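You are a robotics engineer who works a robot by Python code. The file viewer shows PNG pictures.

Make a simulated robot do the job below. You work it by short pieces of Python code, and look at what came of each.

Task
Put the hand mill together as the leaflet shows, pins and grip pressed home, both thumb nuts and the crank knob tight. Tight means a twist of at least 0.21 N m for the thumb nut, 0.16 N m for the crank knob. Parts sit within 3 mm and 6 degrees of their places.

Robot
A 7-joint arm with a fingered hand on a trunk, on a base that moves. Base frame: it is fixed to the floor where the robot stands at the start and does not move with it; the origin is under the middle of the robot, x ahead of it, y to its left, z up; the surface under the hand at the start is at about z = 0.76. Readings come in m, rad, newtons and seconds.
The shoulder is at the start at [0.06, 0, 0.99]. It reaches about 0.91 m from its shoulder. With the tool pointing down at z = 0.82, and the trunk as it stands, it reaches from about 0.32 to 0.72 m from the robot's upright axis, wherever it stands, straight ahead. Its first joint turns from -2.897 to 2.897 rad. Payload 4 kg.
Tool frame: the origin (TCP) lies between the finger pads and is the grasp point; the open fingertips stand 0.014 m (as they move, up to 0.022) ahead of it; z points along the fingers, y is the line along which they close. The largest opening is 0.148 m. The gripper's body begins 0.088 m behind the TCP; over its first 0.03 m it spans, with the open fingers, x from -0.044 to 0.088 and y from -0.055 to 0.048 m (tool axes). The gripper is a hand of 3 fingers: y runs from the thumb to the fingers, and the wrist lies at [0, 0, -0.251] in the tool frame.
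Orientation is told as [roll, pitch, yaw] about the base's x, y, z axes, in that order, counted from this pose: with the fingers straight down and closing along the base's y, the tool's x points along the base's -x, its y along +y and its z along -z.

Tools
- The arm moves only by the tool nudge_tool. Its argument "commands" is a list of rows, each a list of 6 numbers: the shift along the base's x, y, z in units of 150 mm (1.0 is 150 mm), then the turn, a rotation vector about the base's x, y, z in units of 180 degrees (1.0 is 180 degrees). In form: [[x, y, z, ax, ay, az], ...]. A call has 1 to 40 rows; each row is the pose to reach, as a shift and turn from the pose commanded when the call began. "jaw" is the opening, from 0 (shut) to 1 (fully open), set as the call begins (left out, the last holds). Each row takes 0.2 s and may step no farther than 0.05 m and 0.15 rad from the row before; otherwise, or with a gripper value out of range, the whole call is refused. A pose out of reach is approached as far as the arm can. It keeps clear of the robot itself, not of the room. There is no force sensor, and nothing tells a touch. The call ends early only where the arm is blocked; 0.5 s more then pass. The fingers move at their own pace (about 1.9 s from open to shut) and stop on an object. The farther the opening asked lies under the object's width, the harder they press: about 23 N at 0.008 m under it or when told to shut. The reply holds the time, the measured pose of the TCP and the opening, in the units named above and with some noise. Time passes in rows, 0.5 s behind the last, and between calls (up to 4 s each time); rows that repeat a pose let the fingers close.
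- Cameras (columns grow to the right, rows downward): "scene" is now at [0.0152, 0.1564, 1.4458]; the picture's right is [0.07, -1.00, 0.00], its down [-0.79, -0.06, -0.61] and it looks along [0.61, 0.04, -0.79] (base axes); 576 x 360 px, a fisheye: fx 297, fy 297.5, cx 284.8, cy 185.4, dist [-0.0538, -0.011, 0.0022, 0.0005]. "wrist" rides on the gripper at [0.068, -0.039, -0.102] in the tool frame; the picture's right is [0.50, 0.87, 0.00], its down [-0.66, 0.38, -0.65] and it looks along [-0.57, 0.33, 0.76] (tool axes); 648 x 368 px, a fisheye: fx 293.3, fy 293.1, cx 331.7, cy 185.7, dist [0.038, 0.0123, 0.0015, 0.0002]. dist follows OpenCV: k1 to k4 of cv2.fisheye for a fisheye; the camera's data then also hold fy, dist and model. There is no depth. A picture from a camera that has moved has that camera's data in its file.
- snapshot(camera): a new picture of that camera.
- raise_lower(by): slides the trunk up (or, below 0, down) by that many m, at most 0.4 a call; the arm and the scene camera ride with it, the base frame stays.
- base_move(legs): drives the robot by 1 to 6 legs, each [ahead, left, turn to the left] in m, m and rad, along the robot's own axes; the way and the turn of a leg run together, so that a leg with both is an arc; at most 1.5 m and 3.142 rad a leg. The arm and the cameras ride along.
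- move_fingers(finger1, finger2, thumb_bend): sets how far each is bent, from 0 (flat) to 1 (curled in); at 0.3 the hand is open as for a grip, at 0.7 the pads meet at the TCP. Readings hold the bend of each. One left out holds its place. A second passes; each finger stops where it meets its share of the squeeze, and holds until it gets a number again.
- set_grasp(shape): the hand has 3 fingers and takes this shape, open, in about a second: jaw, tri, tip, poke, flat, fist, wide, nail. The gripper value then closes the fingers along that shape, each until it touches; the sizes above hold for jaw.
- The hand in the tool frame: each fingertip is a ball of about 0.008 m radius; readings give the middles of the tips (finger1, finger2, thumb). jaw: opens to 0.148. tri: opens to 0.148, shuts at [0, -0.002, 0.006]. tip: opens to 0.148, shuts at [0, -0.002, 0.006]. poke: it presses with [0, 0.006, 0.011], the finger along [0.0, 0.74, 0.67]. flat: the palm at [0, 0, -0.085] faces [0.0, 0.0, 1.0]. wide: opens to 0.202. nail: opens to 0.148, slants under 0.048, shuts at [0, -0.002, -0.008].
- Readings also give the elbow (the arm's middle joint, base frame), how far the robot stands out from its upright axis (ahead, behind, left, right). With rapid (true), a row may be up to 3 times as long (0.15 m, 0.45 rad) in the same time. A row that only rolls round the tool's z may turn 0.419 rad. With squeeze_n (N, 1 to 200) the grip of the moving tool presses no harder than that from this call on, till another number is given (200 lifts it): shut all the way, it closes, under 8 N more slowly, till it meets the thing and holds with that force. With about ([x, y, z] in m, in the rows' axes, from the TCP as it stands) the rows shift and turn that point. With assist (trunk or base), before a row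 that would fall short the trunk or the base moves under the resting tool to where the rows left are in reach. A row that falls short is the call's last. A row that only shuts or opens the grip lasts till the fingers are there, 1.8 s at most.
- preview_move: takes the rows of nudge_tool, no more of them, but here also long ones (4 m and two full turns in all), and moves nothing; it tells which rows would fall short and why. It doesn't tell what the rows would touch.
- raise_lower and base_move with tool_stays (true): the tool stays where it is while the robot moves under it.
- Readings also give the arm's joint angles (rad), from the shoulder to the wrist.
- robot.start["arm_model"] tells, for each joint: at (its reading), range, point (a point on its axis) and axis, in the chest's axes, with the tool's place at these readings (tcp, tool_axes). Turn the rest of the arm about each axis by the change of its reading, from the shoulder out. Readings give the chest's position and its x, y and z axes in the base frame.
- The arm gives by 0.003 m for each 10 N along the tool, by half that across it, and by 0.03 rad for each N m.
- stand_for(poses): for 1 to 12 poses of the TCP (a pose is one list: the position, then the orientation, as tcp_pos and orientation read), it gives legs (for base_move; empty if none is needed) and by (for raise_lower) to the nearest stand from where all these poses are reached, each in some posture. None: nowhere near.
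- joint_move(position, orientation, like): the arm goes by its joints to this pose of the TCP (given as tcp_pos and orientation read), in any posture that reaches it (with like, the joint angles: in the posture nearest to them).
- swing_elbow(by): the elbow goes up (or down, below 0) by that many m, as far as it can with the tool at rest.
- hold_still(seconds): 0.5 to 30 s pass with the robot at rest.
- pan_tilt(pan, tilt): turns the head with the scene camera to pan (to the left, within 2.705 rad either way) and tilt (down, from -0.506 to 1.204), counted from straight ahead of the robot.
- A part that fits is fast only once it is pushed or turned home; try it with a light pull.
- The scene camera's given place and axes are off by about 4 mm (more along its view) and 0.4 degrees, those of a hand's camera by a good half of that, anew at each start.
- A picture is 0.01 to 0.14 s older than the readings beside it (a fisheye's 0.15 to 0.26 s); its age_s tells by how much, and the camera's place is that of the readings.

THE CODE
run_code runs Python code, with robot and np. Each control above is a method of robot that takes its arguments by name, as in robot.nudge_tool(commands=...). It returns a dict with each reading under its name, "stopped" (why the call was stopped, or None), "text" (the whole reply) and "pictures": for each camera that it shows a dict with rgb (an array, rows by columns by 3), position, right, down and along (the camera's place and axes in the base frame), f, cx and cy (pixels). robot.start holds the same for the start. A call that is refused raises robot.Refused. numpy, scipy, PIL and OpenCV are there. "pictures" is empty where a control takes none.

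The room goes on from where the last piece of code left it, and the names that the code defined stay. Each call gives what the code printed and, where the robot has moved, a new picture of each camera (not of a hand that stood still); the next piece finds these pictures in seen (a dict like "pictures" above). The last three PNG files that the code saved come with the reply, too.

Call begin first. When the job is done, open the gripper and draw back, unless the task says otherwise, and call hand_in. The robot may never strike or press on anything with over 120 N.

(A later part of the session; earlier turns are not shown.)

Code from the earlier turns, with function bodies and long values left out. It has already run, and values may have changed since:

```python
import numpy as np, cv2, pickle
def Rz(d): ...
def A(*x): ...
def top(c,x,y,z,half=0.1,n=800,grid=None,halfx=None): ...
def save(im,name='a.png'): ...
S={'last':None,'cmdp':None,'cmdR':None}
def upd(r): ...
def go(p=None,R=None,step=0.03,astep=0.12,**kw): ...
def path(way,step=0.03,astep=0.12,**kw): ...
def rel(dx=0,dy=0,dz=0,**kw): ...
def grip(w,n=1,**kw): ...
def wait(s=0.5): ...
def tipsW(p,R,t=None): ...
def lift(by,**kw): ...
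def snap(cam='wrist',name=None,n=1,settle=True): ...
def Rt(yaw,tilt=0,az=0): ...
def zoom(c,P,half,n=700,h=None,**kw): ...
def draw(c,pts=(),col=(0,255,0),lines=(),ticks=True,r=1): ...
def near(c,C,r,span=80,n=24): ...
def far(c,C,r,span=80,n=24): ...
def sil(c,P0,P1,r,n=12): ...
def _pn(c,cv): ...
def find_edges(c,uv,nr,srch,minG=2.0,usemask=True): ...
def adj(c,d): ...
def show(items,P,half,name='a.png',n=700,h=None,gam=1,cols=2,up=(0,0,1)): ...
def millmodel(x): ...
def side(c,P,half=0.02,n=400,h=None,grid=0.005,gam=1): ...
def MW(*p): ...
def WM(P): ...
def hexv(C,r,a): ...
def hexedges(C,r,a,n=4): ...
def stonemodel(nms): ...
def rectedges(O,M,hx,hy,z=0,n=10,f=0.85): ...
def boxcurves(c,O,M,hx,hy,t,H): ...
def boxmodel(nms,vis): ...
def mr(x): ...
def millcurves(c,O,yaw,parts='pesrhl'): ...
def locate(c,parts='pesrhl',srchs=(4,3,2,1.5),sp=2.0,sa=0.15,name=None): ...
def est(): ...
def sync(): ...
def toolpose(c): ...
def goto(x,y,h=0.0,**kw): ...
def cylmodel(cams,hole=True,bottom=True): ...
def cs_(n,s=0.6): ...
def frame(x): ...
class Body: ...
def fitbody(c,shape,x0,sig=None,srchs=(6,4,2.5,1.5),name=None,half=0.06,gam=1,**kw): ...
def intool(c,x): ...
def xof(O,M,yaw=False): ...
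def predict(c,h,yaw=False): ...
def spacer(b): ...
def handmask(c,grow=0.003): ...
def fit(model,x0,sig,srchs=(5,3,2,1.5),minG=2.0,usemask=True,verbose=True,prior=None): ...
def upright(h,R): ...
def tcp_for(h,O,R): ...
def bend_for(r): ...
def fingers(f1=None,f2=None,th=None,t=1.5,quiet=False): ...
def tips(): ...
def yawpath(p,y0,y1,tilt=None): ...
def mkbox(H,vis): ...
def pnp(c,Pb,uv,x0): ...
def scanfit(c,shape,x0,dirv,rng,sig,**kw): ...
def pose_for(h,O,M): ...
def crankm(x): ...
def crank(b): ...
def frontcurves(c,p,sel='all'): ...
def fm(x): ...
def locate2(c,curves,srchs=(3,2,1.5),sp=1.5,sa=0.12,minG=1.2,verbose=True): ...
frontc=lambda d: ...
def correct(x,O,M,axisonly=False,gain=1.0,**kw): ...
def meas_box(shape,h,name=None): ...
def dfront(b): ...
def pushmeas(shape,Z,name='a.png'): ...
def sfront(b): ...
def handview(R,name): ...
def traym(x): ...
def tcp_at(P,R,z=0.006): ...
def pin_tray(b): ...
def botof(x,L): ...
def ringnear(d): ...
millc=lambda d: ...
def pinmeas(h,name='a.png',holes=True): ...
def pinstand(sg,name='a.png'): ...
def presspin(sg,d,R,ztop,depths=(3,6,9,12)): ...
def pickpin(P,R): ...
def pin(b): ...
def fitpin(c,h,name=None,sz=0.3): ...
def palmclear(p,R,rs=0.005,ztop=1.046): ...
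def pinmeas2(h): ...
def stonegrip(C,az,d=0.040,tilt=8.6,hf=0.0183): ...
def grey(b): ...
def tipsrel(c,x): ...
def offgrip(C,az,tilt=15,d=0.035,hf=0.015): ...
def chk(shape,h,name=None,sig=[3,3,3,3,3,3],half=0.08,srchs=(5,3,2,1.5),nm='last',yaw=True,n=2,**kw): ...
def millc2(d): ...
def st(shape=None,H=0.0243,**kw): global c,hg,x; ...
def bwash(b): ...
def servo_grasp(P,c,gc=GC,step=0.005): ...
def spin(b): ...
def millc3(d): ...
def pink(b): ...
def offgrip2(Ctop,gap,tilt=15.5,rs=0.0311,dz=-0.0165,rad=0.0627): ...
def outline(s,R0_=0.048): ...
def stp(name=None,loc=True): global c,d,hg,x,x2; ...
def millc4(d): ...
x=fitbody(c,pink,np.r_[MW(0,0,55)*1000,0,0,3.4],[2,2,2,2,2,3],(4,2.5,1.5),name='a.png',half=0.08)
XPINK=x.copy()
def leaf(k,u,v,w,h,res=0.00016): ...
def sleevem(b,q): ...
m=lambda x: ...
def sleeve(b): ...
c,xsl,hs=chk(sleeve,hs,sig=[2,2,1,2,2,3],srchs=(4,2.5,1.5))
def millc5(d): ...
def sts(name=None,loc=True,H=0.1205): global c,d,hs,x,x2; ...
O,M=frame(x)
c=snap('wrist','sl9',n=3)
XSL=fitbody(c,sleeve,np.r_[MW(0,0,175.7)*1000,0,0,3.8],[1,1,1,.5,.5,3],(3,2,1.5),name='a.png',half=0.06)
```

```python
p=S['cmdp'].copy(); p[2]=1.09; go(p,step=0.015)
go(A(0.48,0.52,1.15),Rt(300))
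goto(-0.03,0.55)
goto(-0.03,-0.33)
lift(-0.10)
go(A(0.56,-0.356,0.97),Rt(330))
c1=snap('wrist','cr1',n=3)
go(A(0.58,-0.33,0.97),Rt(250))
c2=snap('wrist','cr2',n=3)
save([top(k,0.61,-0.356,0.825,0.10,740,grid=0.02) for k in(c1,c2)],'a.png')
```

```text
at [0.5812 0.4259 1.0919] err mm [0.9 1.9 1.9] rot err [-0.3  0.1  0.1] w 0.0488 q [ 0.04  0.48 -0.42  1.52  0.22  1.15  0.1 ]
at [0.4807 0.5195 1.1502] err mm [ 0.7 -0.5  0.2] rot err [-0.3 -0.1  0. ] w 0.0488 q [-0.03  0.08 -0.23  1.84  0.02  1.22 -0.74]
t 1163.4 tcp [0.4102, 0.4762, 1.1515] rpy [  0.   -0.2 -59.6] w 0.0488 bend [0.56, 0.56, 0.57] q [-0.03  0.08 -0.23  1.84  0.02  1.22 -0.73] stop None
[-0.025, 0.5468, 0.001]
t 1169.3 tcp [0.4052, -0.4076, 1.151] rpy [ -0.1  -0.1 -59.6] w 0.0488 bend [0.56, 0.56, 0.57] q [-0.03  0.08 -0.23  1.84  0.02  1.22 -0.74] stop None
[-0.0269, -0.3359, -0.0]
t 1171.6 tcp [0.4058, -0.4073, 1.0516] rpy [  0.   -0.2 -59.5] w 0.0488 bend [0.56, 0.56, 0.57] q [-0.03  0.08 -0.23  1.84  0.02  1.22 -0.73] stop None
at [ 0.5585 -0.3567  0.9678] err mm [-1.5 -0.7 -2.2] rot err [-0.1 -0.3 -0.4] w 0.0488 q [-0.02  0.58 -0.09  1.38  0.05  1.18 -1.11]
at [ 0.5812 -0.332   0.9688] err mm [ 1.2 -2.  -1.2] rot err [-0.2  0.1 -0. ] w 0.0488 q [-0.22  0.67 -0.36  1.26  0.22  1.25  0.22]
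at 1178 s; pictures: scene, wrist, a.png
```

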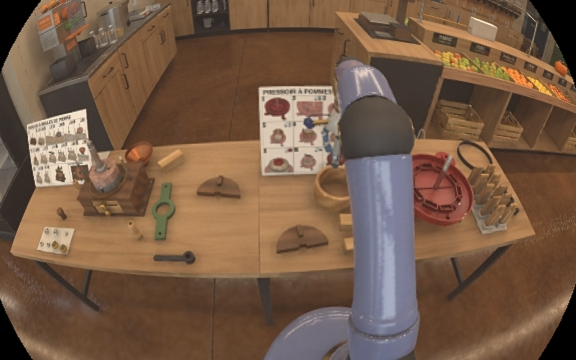

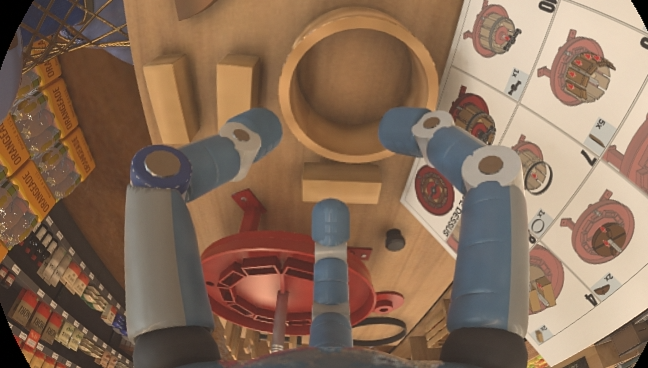

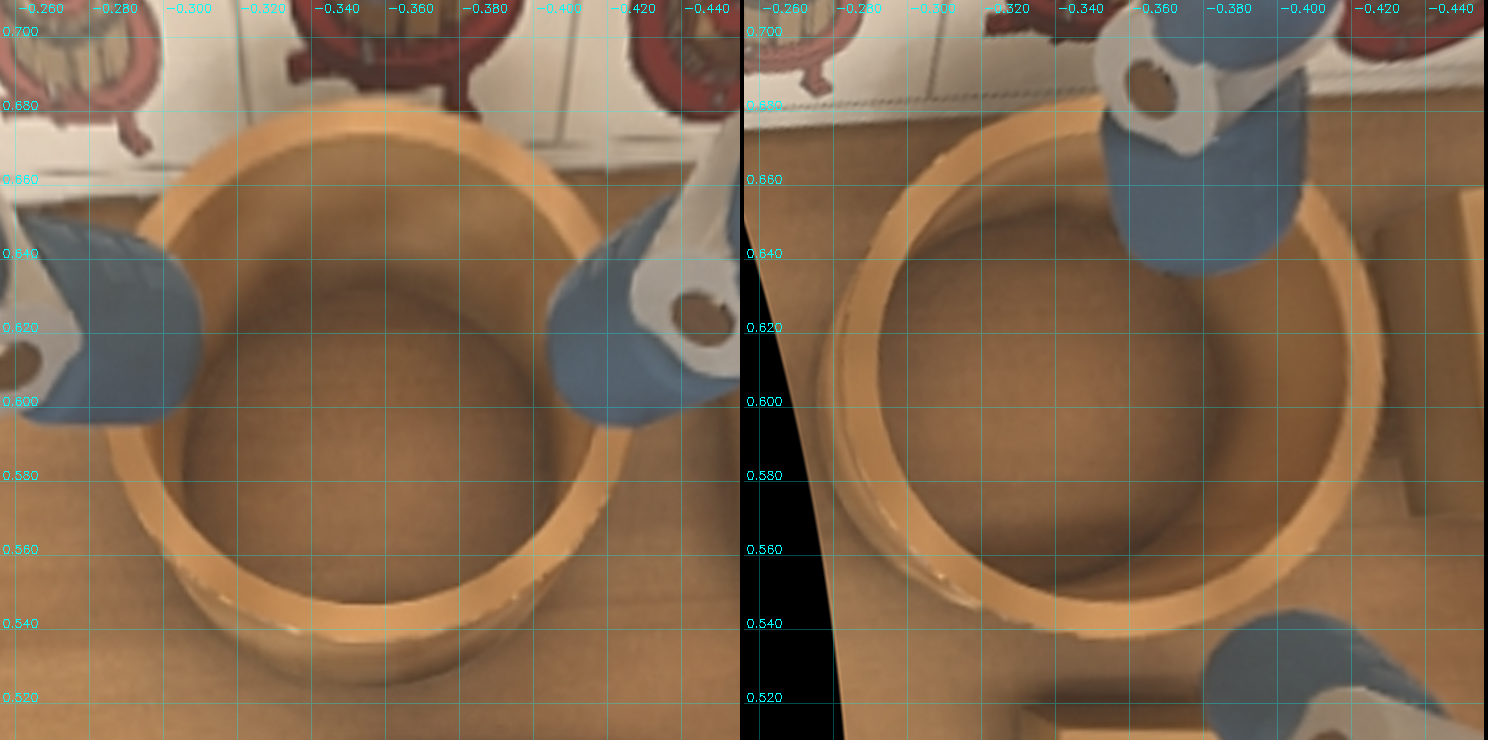

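```python
def ringm(b,q):
    Ro,Ri,H=q
    return [b.circ(0,Ro,48),b.circ(0,Ri,48),b.near(-H,Ro,35,12),b.far(-H,Ri,50,14)]
m=lambda x:[(k,ringm(Body(k,*frame(x[:5])),x[5:])) for k in(c1,c2)]
xr=fit(m,[610.5,-355.5,825,0,0,72.7,63.5,65.5],[3,3,3,.1,.1,2,2,3],(4,2.5,1.5)); print(np.round(xr,2),np.round(S['sd'],2))
show(m(xr),xr[:3]/1000,0.1,'a.png',740)
save([top(k,0.58,-0.40,0.785,0.22,740,grid=0.05) for k in(c1,c2)],'b.png')
```

```text
fit n 191 of 244 med 0.24 in0.5 0.80 sd [0.09 0.08 0.2  0.08 0.08 0.08]
[ 610.86 -355.64  824.06   -0.03   -0.03   73.54   63.82   66.24] [0.09 0.08 0.2  0.08 0.08 0.08 0.07 0.63]
at 1178 s; pictures: a.png, b.png
```

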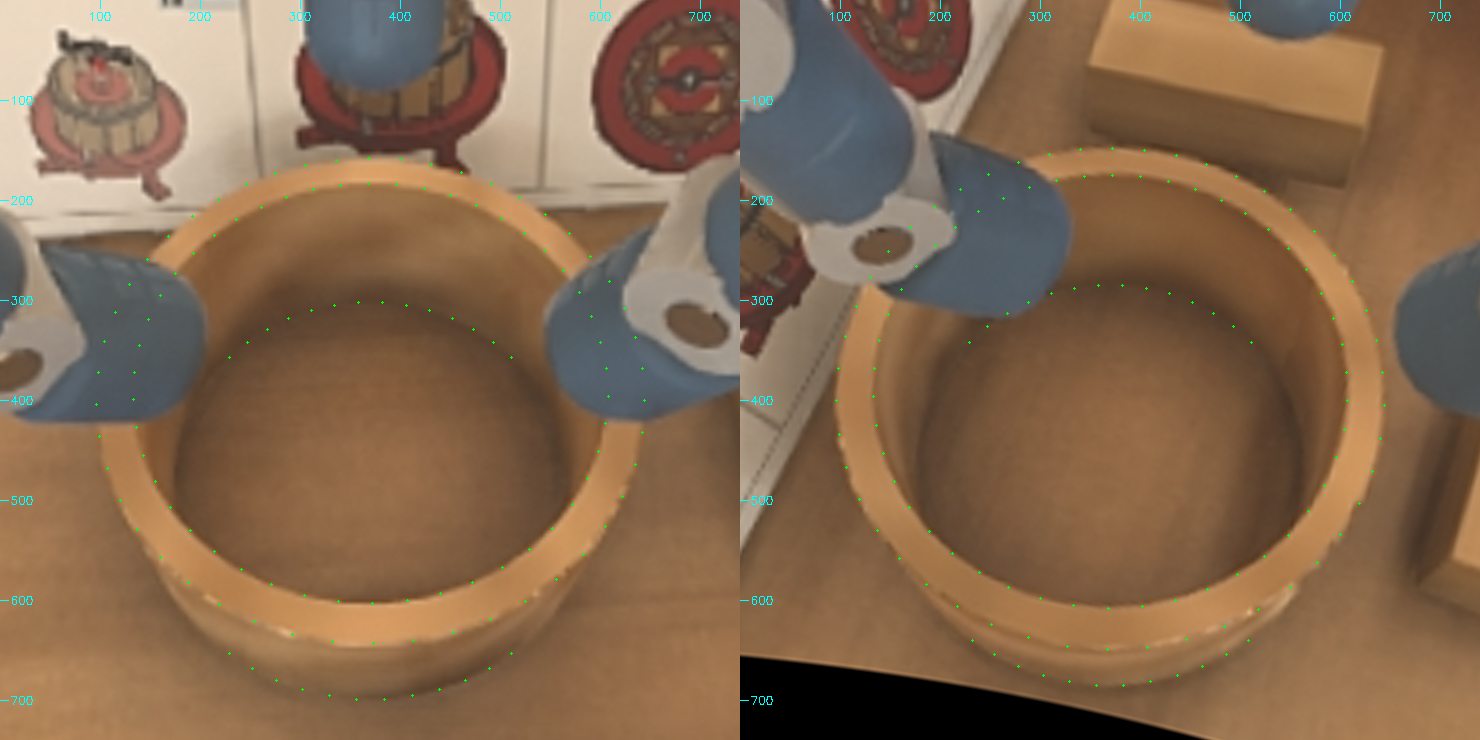

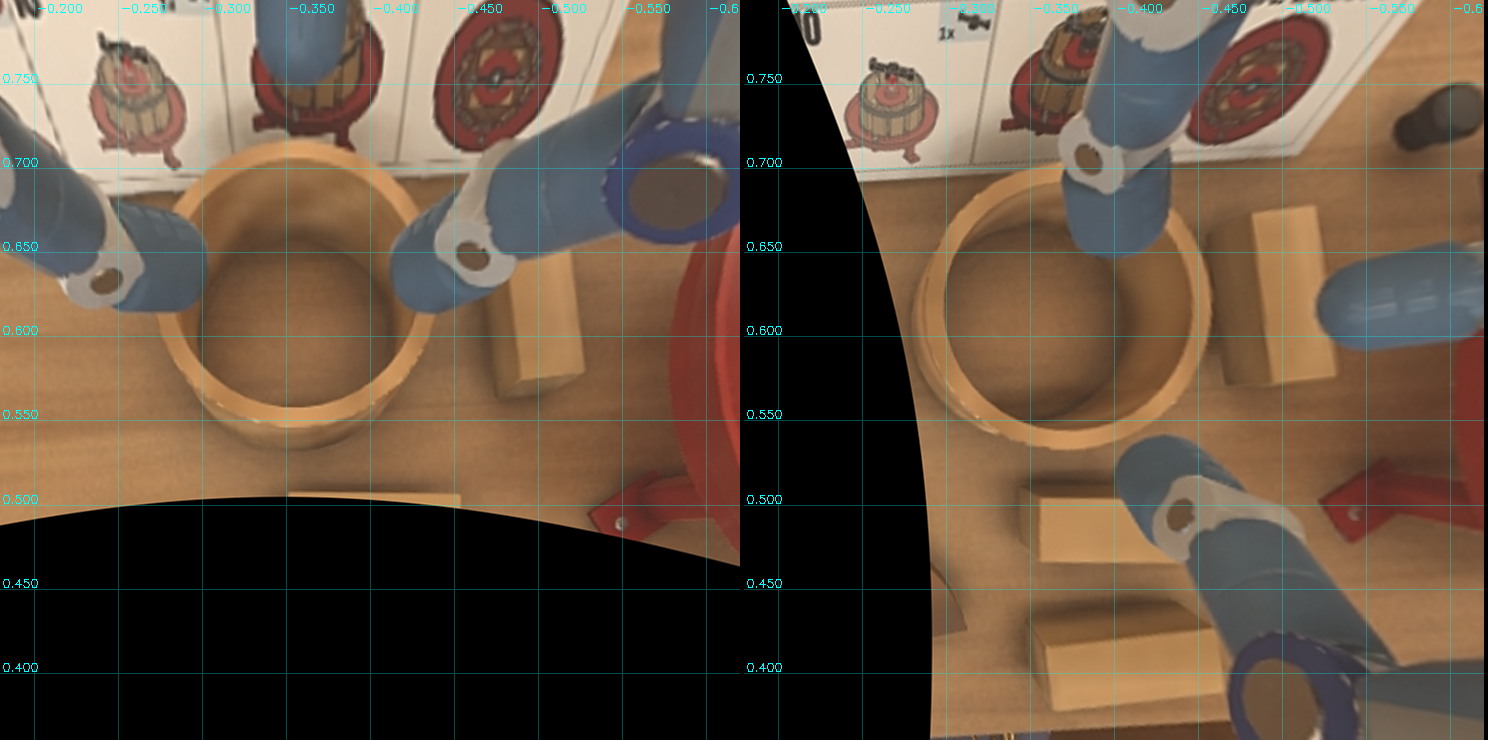

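```python
XR=xr[:5].copy(); RQ=[73.5,63.8,64.6]
def ring(b): return ringm(b,RQ)
go(A(0.42,-0.22,1.18),Rt(214+10))
upd(robot.set_grasp(shape='tri')); grip(0.076); wait(0.5); tips()
ims=[]
for b in (0.3,0.2,0.12):
    fingers(b,b,None,2); s=snap('scene','hs%d'%int(b*100),n=3)
    P=s['tcp']+s['R']@A(0,0,-0.04); ims.append(draw(zoom(s,P,0.13,500),[tipsW(s['tcp'],s['R'])]))
save(ims,'a.png')
```

```text
at [ 0.4195 -0.22    1.1767] err mm [-0.5  0.  -3.3] rot err [-0.  -0.1 -0.1] w 0.0488 q [-0.61  0.15 -0.39  1.37  0.06  1.63  1.04]
at [ 0.4195 -0.2201  1.1765] err mm [-0.5 -0.1 -3.5] rot err [ 0.2  0.2 -0.1] w 0.0755 q [-0.61  0.16 -0.39  1.36  0.06  1.63  1.04]
bend [0.49, 0.5, 0.5] r [45.6 45.8 45.9] z [5.5 6.1 5.3] w 0.0754
bend [0.3, 0.3, 0.41] r [82.5 81.7 45.9] z [6.2 5.6 5.3] w 0.0972
bend [0.2, 0.21, 0.4] r [93.5 94.  45.9] z [ 0.1 -0.1  5.3] w 0.1081
bend [0.12, 0.12, 0.36] r [102.4 102.9  45.9] z [-4.7 -5.4  5.3] w 0.1172
at 1194 s; pictures: scene, wrist, a.png
```

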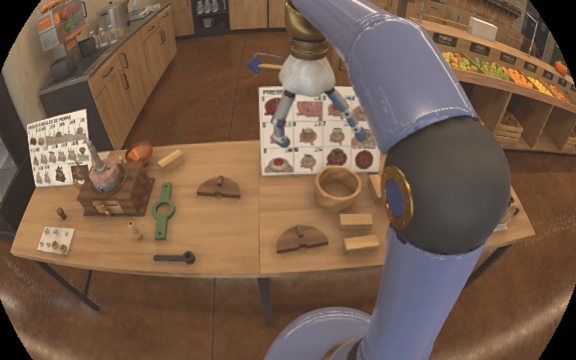

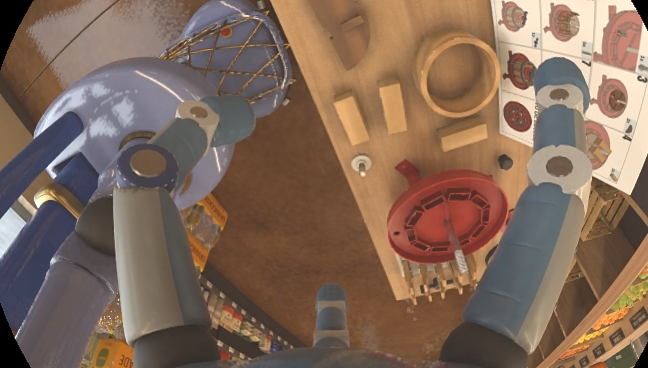

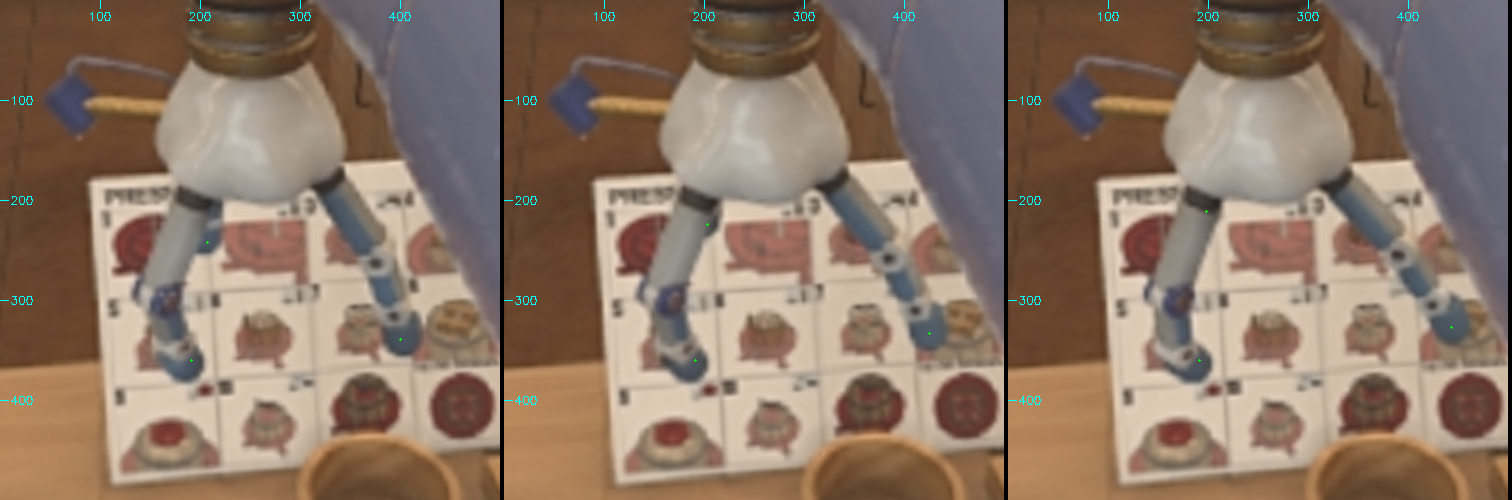

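```python
def offgrip3(Ctop,gap,tilt=15,rs=0.043,zs=0.0056,dz=-0.037,rad=0.0815):
    R=Rt(gap-90,tilt,gap); g=A(np.cos(np.radians(gap)),np.sin(np.radians(gap)),0)
    return np.array(Ctop)-g*rad+A(0,0,dz)-R@A(0,-rs,zs),R,g
upd(robot.set_grasp(shape='tri')); grip(0.070); wait(0.5); tips()
fingers(0.1,0.1,None,2.5)
p_,R_,g_=offgrip3(MW(0,0,64.6),318.4,rad=0.079)
print('palm gap to sleeve',[round(palmclear(p_+A(0,0,z),R_,rs=0.0108),1) for z in(0,0.02,0.04,0.06)])
print([np.round(WM(p_+R_@t)@Rz(-45),1) for t in (A(0.866*.092,.046,.001),A(0,-.043,.0056))])
pp,Rp,gp=offgrip3(XR[:3]/1000,330)
path([(A(0.52,-0.30,1.0),Rp),(pp-gp*0.004+A(0,0,0.10),Rp),(pp-gp*0.004+A(0,0,0.05),Rp,0.015)])
c=snap('wrist','cr3',n=2); XR=fitbody(c,ring,XR,[3,3,0.7,0.3,0.3],(4,2.5,1.5),name='a.png',half=0.11); tipsrel(c,XR)
```

```text
at [ 0.4195 -0.2201  1.1765] err mm [-0.5 -0.1 -3.5] rot err [ 0.2  0.2 -0.1] w 0.0692 q [-0.61  0.16 -0.39  1.36  0.06  1.63  1.04]
bend [0.51, 0.51, 0.51] r [42.5 42.9 43.3] z [6.3 6.2 6.6] w 0.0697
bend [0.1, 0.1, 0.35] r [103.8 105.3  43.3] z [-6.3 -6.9  6.6] w 0.1168
palm gap to sleeve [np.float64(6.7), np.float64(6.7), np.float64(6.7), np.float64(11.1)]
[array([ 5.8, 79.7, 55.1]), array([-79. ,   0. ,  27.6])]
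at [ 0.5702 -0.3349  0.8521] err mm [-1.3 -2.  -1.5] rot err [0.1 0.1 0. ] w 0.117 q [-0.34  0.66 -0.36  1.72  0.14  0.58  0.49]
fit n 109 of 122 med 0.23 in0.5 0.81 sd [0.07 0.08 0.1  0.08 0.08]
body [ 610.74 -355.6   824.35    0.12    0.02]
tips radius [89.5 92.  86.2] az [  58.6 -118.4  150.2] z [46.6 47.4  9.5]
at 1206 s; pictures: scene, wrist, a.png
```

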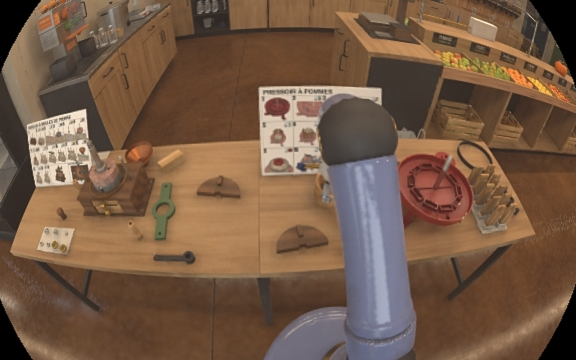

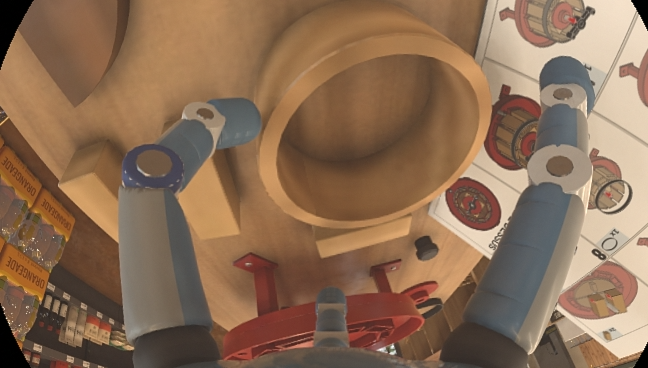

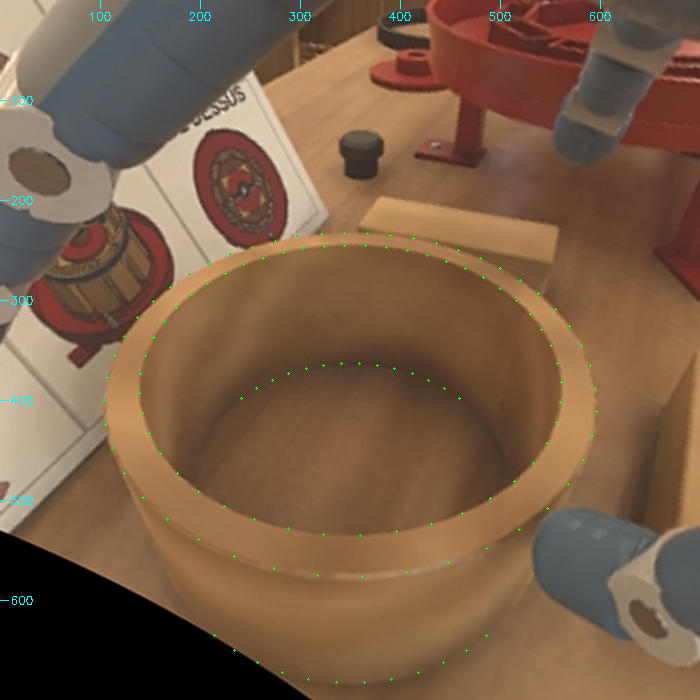

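```python
pp,Rp,gp=offgrip3(XR[:3]/1000,330,dz=-0.038)
p,R=toolpose(c); go(S['cmdp']+(pp-gp*0.004-p),Rp,step=0.008)
def rg(nm='cr4'):
    global c,XR
    c=snap('wrist',nm,n=2); XR=fitbody(c,ring,XR,[3,3,0.7,1,1],(4,2.5,1.5),verbose=False); tipsrel(c,XR)
rg()
pp,Rp,gp=offgrip3(XR[:3]/1000,330,dz=-0.038)
p,R=toolpose(c); go(S['cmdp']+(pp-p),Rp,step=0.002); rg()
for b in (0.14,0.18):
    fingers(b,b,None,2); rg()
```

```text
at [ 0.5721 -0.3339  0.8033] err mm [-0.3 -1.1 -1.6] rot err [0.1 0.1 0. ] w 0.1167 q [-0.31  0.75 -0.33  1.72  0.16  0.48  0.48]
body [ 611.33 -355.3   824.74    0.23   -0.18]
tips radius [89.4 92.2 85. ] az [  57.8 -117.5  150.4] z [ -2.4  -1.1 -39. ]
at [ 0.574  -0.3352  0.8039] err mm [-1.7 -1.3 -1.1] rot err [0.1 0.1 0.1] w 0.1167 q [-0.31  0.76 -0.33  1.71  0.16  0.48  0.48]
body [ 611.06 -355.51  825.04    0.25   -0.13]
tips radius [89.8 92.  82.8] az [  56.4 -116.2  150.2] z [ -2.4  -1.3 -39.2]
bend [0.14, 0.14, 0.39] r [100.1 100.4  43.3] z [-4.2 -4.3  6.6] w 0.1127
body [ 611.03 -355.43  825.12    0.28   -0.13]
tips radius [86.7 87.7 82.7] az [  57.2 -117.1  150.2] z [ -5.1  -4.4 -39.3]
bend [0.09, 0.17, 0.4] r [104.9  96.1  43.3] z [-6.2 -0.6  6.6] w 0.1169
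body [ 610.28 -355.74  825.43    0.27   -0.03]
tips radius [86.2 85.1 82. ] az [  56.8 -115.6  149.1] z [ -6.8  -4.3 -39.3]
at 1217 s; pictures: scene, wrist
```

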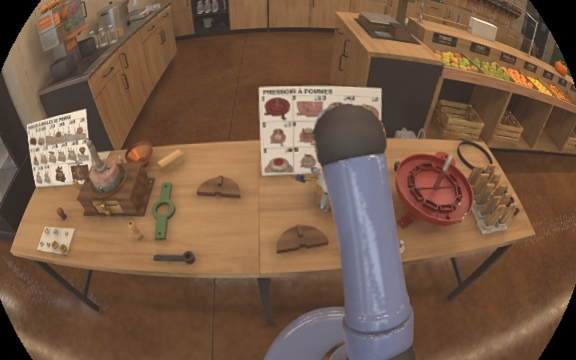

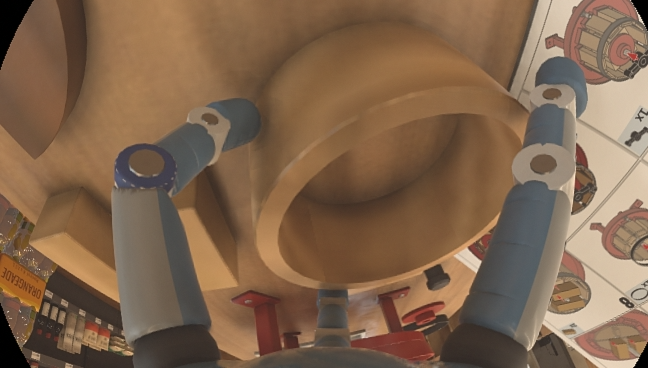

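```python
for i in range(4):
    wait(0.5); tips()
rg()
save(draw(zoom(c,XR[:3]/1000,0.13,1000),ring(Body(c,*frame(XR)))+[tipsW(*toolpose(c),c['tips'])]),'a.png')
```

```text
bend [0.12, 0.17, 0.4] r [100.5  96.8  43.3] z [-3.8 -2.3  6.6] w 0.1129
bend [0.12, 0.18, 0.4] r [100.5  96.3  43.3] z [-3.8 -1.1  6.6] w 0.1129
bend [0.12, 0.19, 0.4] r [100.5  95.2  43.3] z [-2.8 -1.1  6.6] w 0.1132
bend [0.12, 0.17, 0.4] r [100.5  96.8  43.3] z [-2.8 -1.3  6.6] w 0.1132
body [ 610.56 -354.71  824.87    0.27    0.01]
tips radius [86.7 86.2 81.5] az [  55.3 -116.8  150. ] z [ -6.   -4.6 -39.3]
at 1219 s; pictures: scene, wrist, a.png
```

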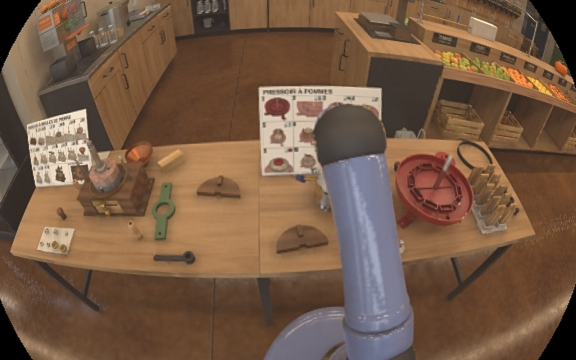

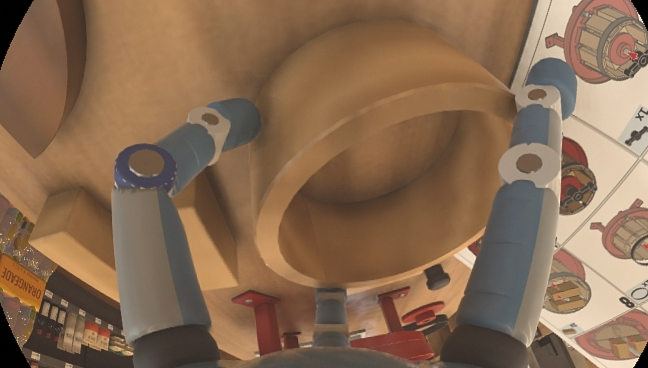

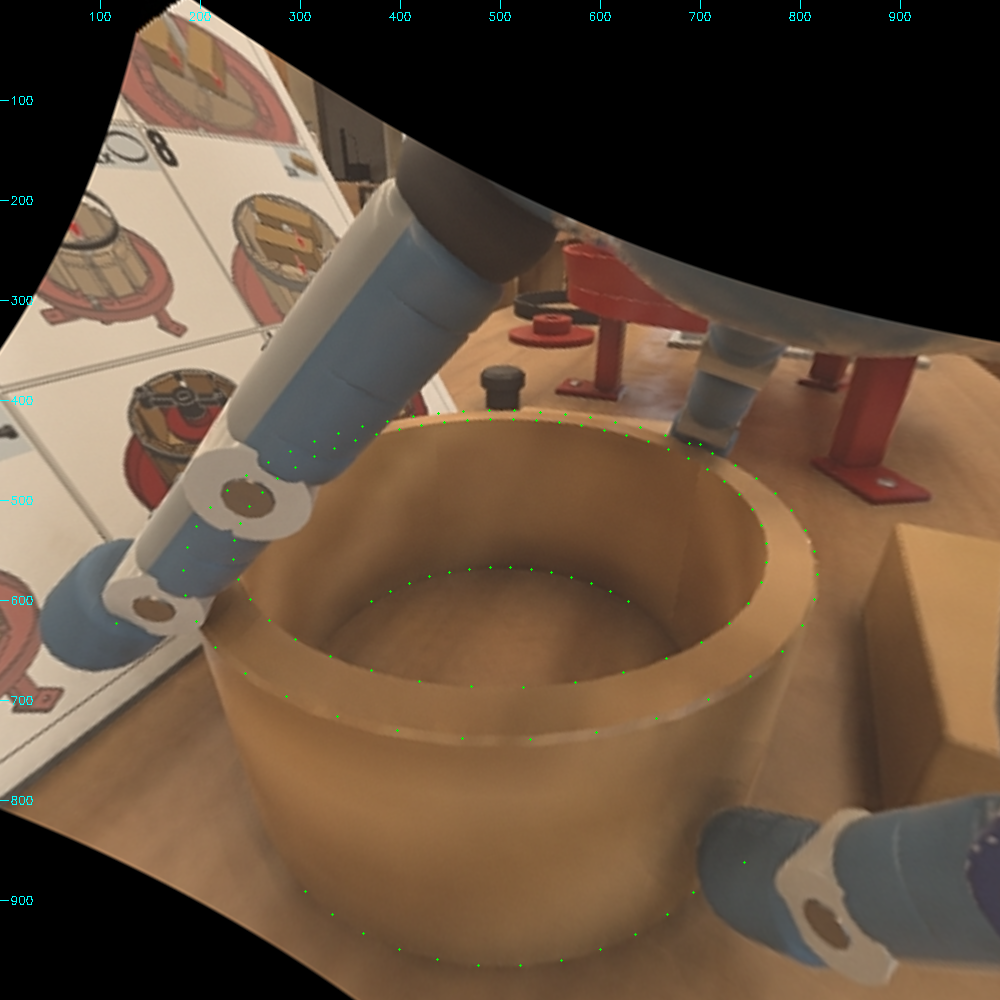

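```python
fingers(0.05,0.05,None,1.5)
go(S['cmdp']-gp*0.004+A(0,0,0.085),step=0.01)
upd(robot.set_grasp(shape='tri')); grip(0.036); tips()
ta=165.0; eo=A(np.cos(np.radians(ta)),np.sin(np.radians(ta)),0); R=Rt(ta+90)
# wall middle lies at tool y = -3.6 mm when shut on it (thumb -14.5, fingers +7.2)
GW=A(-0.6,1.0-3.6,6.0)/1000
Pw=XR[:3]/1000+eo*0.0685+A(0,0,-0.0095)
go(Pw-R@GW+A(0,0,0.035),R,step=0.02)
c=snap('wrist','cr5',n=2); XR=fitbody(c,ring,XR,[3,3,0.7,1,1],(4,2.5,1.5),name='a.png',half=0.11); tipsrel(c,XR)
```

```text
bend [0.07, 0.05, 0.35] r [107.5 109.9  43.3] z [-11.6 -10.8   6.6] w 0.1204
at [ 0.5727 -0.3327  0.8881] err mm [ 0.5 -0.8 -1.9] rot err [0.1 0.1 0.1] w 0.1208 q [-0.35  0.6  -0.38  1.69  0.11  0.67  0.5 ]
at [ 0.5726 -0.3326  0.8879] err mm [ 0.4 -0.7 -2.1] rot err [-0.  -0.   0.1] w 0.0357 q [-0.35  0.6  -0.38  1.69  0.11  0.67  0.5 ]
bend [0.61, 0.61, 0.6] r [25.8 24.1 27.7] z [6.  5.7 6. ] w 0.0357
at [ 0.545  -0.3384  0.8564] err mm [-2.1 -1.3  0. ] rot err [-0.2  0.1  0.2] w 0.035 q [-0.14  0.7  -0.21  1.57  0.17  0.9   0.13]
fit n 74 of 122 med 0.23 in0.5 0.76 sd [0.09 0.07 0.14 0.1  0.17]
body [ 609.92 -354.71  825.19    0.24   -0.  ]
tips radius [57.4 58.2 92.3] az [ 142.2 -172.4  164.9] z [23.6 23.2 23.4]
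at 1229 s; pictures: scene, wrist, a.png
```

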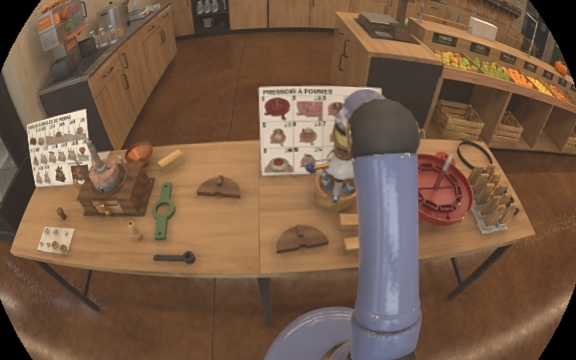

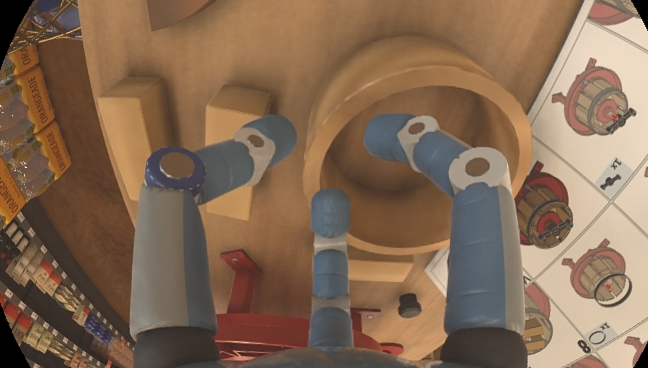

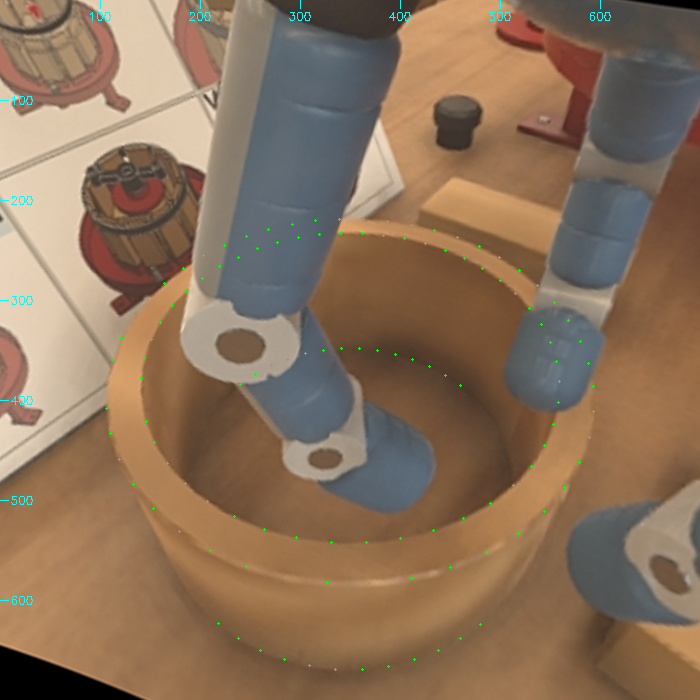

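```python
GA=A(-0.3,1.5,6.0)/1000
p,R_=toolpose(c); dlt=XR[:3]/1000+eo*0.0612+A(0,0,-0.0105)-(p+R_@GA)
go(S['cmdp']+A(dlt[0],dlt[1],-0.012),step=0.006); rg()
go(S['cmdp']+A(0,0,dlt[2]+0.012),step=0.005); rg()
grip(0.026); rg()
```

```text
at [ 0.5502 -0.3393  0.8434] err mm [-0.3 -1.6 -1. ] rot err [ 0.1 -0.   0.1] w 0.035 q [-0.13  0.72 -0.2   1.56  0.18  0.88  0.13]
body [ 610.57 -355.25  825.14    0.15    0.03]
tips radius [53.5 54.2 88. ] az [ 140.2 -170.8  164.8] z [11.6 11.1 11.3]
at [ 0.5507 -0.3386  0.821 ] err mm [ 0.2 -0.9 -1.2] rot err [ 0.1 -0.   0.1] w 0.035 q [-0.13  0.76 -0.19  1.57  0.18  0.83  0.13]
body [ 610.5  -355.25  824.69    0.18    0.36]
tips radius [53.9 54.4 88.3] az [ 140.2 -171.2  164.7] z [-11.3 -11.8 -11.7]
at [ 0.5509 -0.3385  0.8207] err mm [ 0.4 -0.8 -1.5] rot err [ 0.1 -0.   0.1] w 0.0278 q [-0.13  0.76 -0.19  1.57  0.18  0.83  0.13]
body [ 610.56 -355.25  824.67    0.18    0.29]
tips radius [55.5 54.8 83.1] az [ 145.6 -176.9  164.8] z [-11.7 -11.6 -11.5]
at 1234 s; pictures: scene, wrist
```

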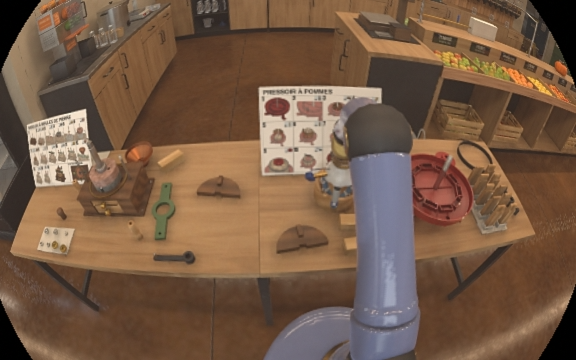

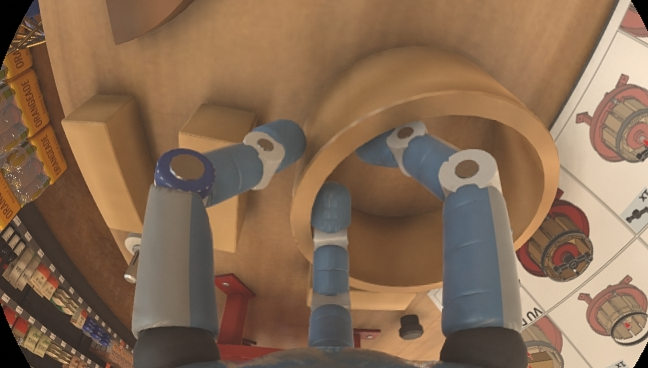

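```python
grip(0.0,n=2,squeeze_n=200); wait(1); tips(); rg()
hr=intool(c,XR)
def rchk(name=None,guess=None):
    global c,XR,hr
    c=snap('wrist','crl',n=2)
    xs_=[fitbody(c,ring,x0,[4,4,4,4,4],(8,6,4,2.5,1.5),verbose=False) for x0 in ([predict(c,hr)] if guess is None else guess)]
    XR=xs_[-1]; h2=intool(c,XR); O,M=frame(XR)
    print('in tool',np.round(h2[0]*1000,1),'axis in tool',np.round(np.degrees(h2[1][:2,2]),1)); hr=h2; tipsrel(c,XR)
    if name: show([(c,ring(Body(c,O,M)))],O,0.11,name,800)
rel(0,0,0.006,step=0.002); rchk()
rel(0,0,0.006,step=0.002); rchk('a.png')
```

```text
at [ 0.5513 -0.3395  0.8205] err mm [ 0.8 -1.8 -1.7] rot err [ 0.1 -0.   0.1] w 0.0098 q [-0.13  0.76 -0.19  1.57  0.18  0.83  0.13]
bend [0.71, 0.71, 0.65] r [ 6.4  7.  16.2] z [3.6 5.1 5. ] w 0.011
body [ 610.59 -355.56  825.1     0.2     0.32]
tips radius [59.8 58.1 78.3] az [159.1 170.2 164.5] z [ -9.6 -11.1 -11.1]
at [ 0.5508 -0.3386  0.8274] err mm [ 0.3 -0.9 -0.8] rot err [0.1 0.1 0.1] w 0.0111 q [-0.13  0.75 -0.19  1.56  0.18  0.85  0.13]
body [ 611.61 -355.33  829.19    1.01    3.49]
in tool [-1.2 63.  -2.6] axis in tool [0.  3.5]
tips radius [60.3 58.4 77.9] az [158.4 169.4 163.8] z [ -9.8 -11.2 -12.5]
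at [ 0.552  -0.3385  0.8334] err mm [ 1.5 -0.8 -0.8] rot err [0.1 0.1 0.1] w 0.0112 q [-0.13  0.74 -0.2   1.56  0.18  0.86  0.13]
body [ 612.32 -355.69  832.33    1.31    6.28]
in tool [-1.8 63.4  0.6] axis in tool [0.4 6.2]
tips radius [60.6 58.5 76.9] az [157.8 168.8 163.9] z [ -9.5 -10.9 -11.3]
at 1240 s; pictures: scene, wrist, a.png
```

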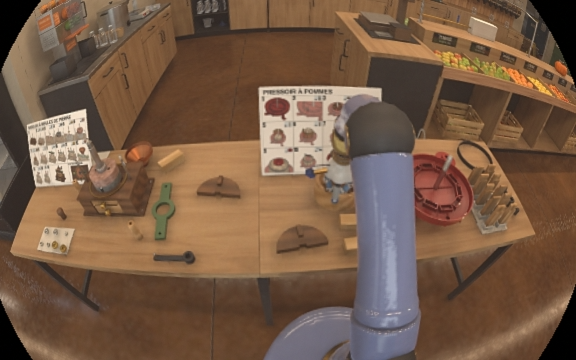

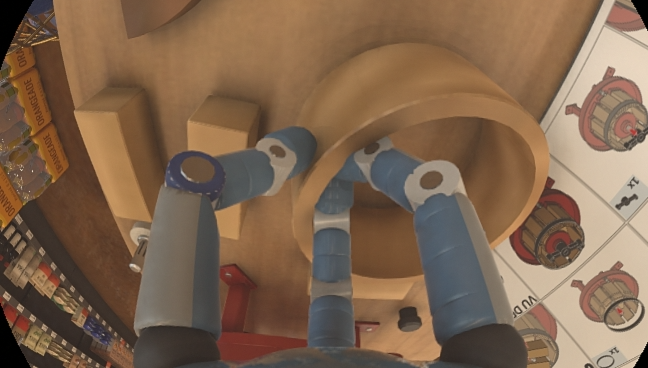

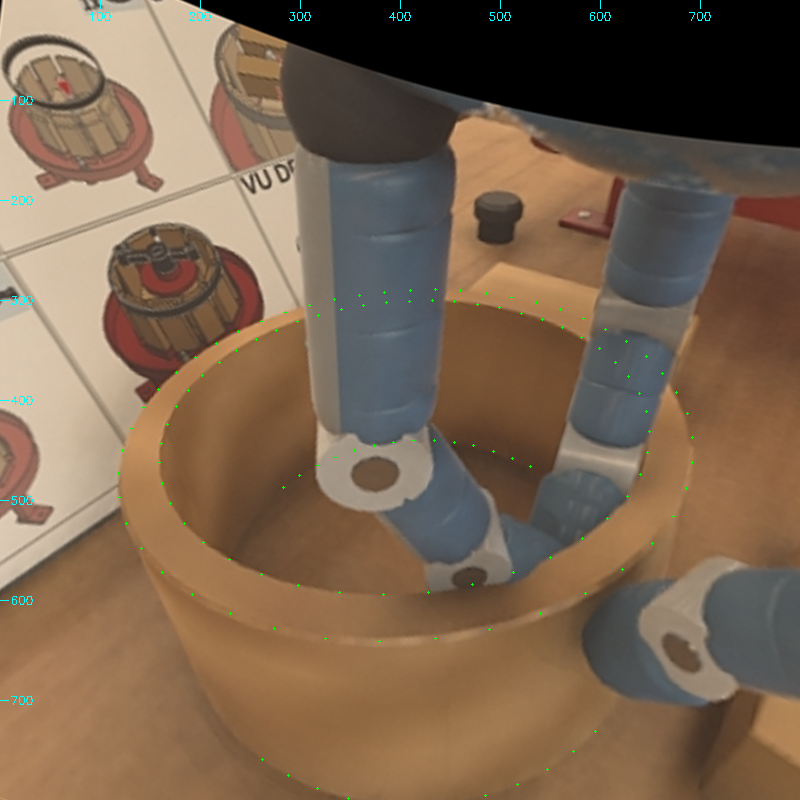

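```python
for i in range(3):
    rel(0,0,0.006,step=0.002,quiet=True); rchk('a.png'); O,M=frame(XR); print('lowest',min((O+M@A(73.5*np.cos(t),73.5*np.sin(t),-64.6)/1000)[2] for t in np.linspace(0,6.28,60)))
tips()
```

```text
body [ 611.29 -356.71  834.01    1.79    9.17]
in tool [-2.2 64.   3.6] axis in tool [0.7 9.1]
tips radius [61.2 58.9 77.3] az [157.6 168.4 163.6] z [ -9.7 -11.  -12.3]
lowest 0.7583386590993524
body [ 611.09 -356.93  837.18    2.62   11.05]
in tool [-2.  64.1  6.3] axis in tool [ 0.4 11.1]
tips radius [61.4 59.1 77.4] az [157.8 168.6 163.8] z [ -9.2 -10.4 -12.3]
lowest 0.7593819112401916
body [ 611.81 -356.5   843.24    2.65   11.5 ]
in tool [-1.9 64.1  6.6] axis in tool [ 0.5 11.5]
tips radius [61.4 59.1 77.4] az [157.9 168.7 163.8] z [ -9.4 -10.6 -12.7]
lowest 0.7649752070599157
bend [0.71, 0.71, 0.65] r [ 6.4  7.  14.2] z [3.6 5.1 3.5] w 0.0113
at 1245 s; pictures: scene, wrist, a.png
```

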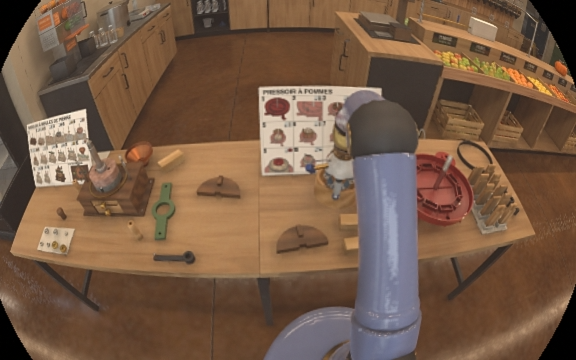

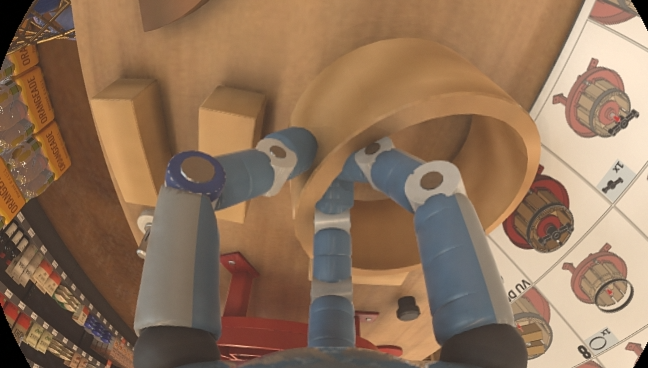

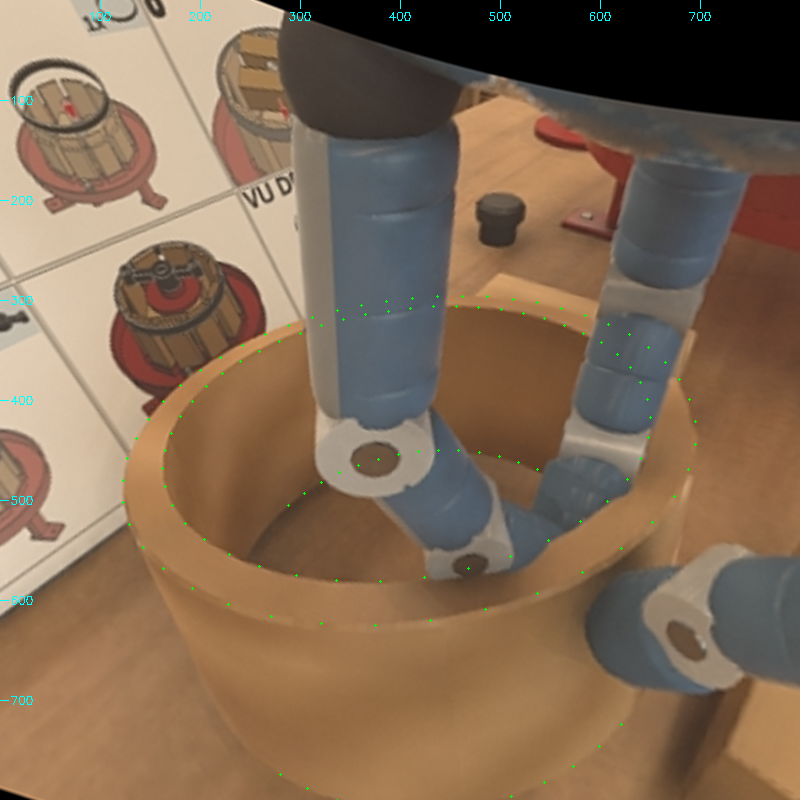

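```python
Ru=upright(hr,S['cmdR'])
go(S['cmdp']+A(-0.012,0.003,-0.005),Ru,astep=0.03); rchk()
p0=S['cmdp'].copy()
path([(p0+A(0,0,0.02),Ru),(p0,Ru),(p0+A(-0.01,0.02,0.005),Ru),(p0,Ru)],step=0.012); rchk('a.png'); tips()
```

```text
at [ 0.5376 -0.3351  0.8469] err mm [-0.9 -0.4 -0.3] rot err [-0.2  0.1  0.1] w 0.0113 q [-0.2   0.59 -0.23  1.83  0.14  0.55  0.17]
body [ 599.41 -353.17  850.54   -0.13    0.83]
in tool [-1.7 63.7  8.8] axis in tool [ 0.7 12.2]
tips radius [59.1 59.  77.2] az [158.9 168.9 164. ] z [ -7.4  -9.  -11.3]
at [ 0.5366 -0.3369  0.8475] err mm [-1.9 -2.2  0.3] rot err [-0.2  0.1  0.1] w 0.0114 q [-0.2   0.58 -0.23  1.83  0.14  0.55  0.17]
body [ 598.51 -353.84  849.86    0.3     2.6 ]
in tool [-1.2 64.2  9.5] axis in tool [ 0.7 13.9]
tips radius [59.5 59.5 77.6] az [159.4 169.3 164.3] z [ -8.7 -10.3 -13.2]
bend [0.71, 0.71, 0.65] r [ 6.6  7.  14.2] z [3.6 5.1 3.5] w 0.0114
at 1250 s; pictures: scene, wrist, a.png
```

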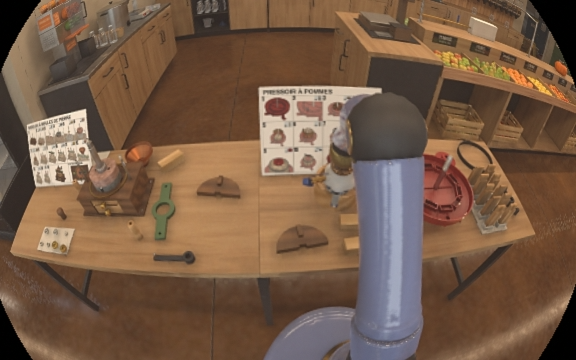

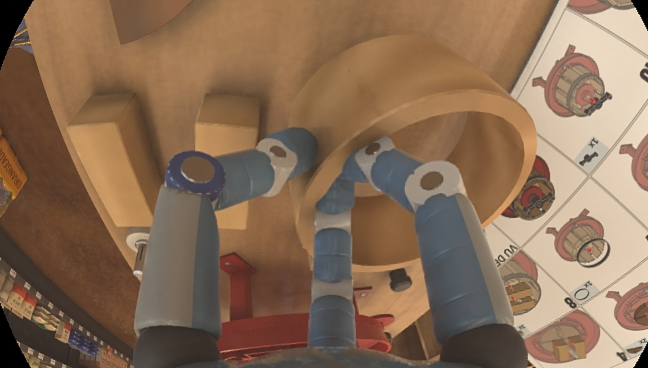

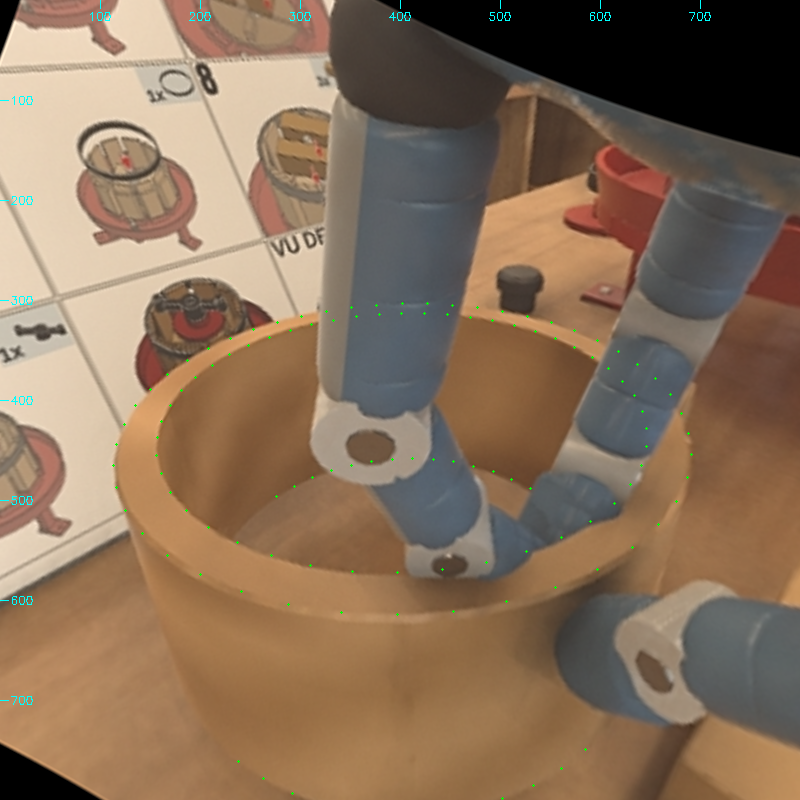

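```python
R=Rt(255); p0=S['cmdp']+A(-0.005,0,0.03)
go(p0,R,astep=0.04); rchk()
path([(p0+A(0,0,0.02),R),(p0,R),(p0+A(-0.01,0.03,0.005),R),(p0,R),(p0+A(-0.01,0.03,0.005),R),(p0,R)],step=0.012); rchk('a.png'); tips()
```

```text
at [ 0.5323 -0.3348  0.8759] err mm [-1.2 -0.1 -1.3] rot err [-0.1  0.1  0.1] w 0.0113 q [-0.15  0.62 -0.21  1.62  0.15  0.91  0.15]
body [ 594.28 -352.57  865.8     3.01   13.62]
in tool [-1.3 64.2  9.4] axis in tool [ 0.6 13.8]
tips radius [59.5 59.5 77.6] az [159.4 169.3 164.4] z [ -8.6 -10.3 -13.1]
at [ 0.5329 -0.3371  0.875 ] err mm [-0.6 -2.4 -2.2] rot err [0.  0.1 0.1] w 0.0113 q [-0.14  0.62 -0.2   1.62  0.15  0.91  0.15]
body [ 594.59 -353.82  865.19    3.18   14.15]
in tool [-1.2 64.1 10. ] axis in tool [ 0.6 14.3]
tips radius [59.4 59.4 77.4] az [159.3 169.3 164.3] z [ -8.6 -10.3 -13.2]
bend [0.71, 0.71, 0.65] r [ 6.6  7.  14.2] z [3.6 5.1 3.5] w 0.0113
at 1256 s; pictures: scene, wrist, a.png
```

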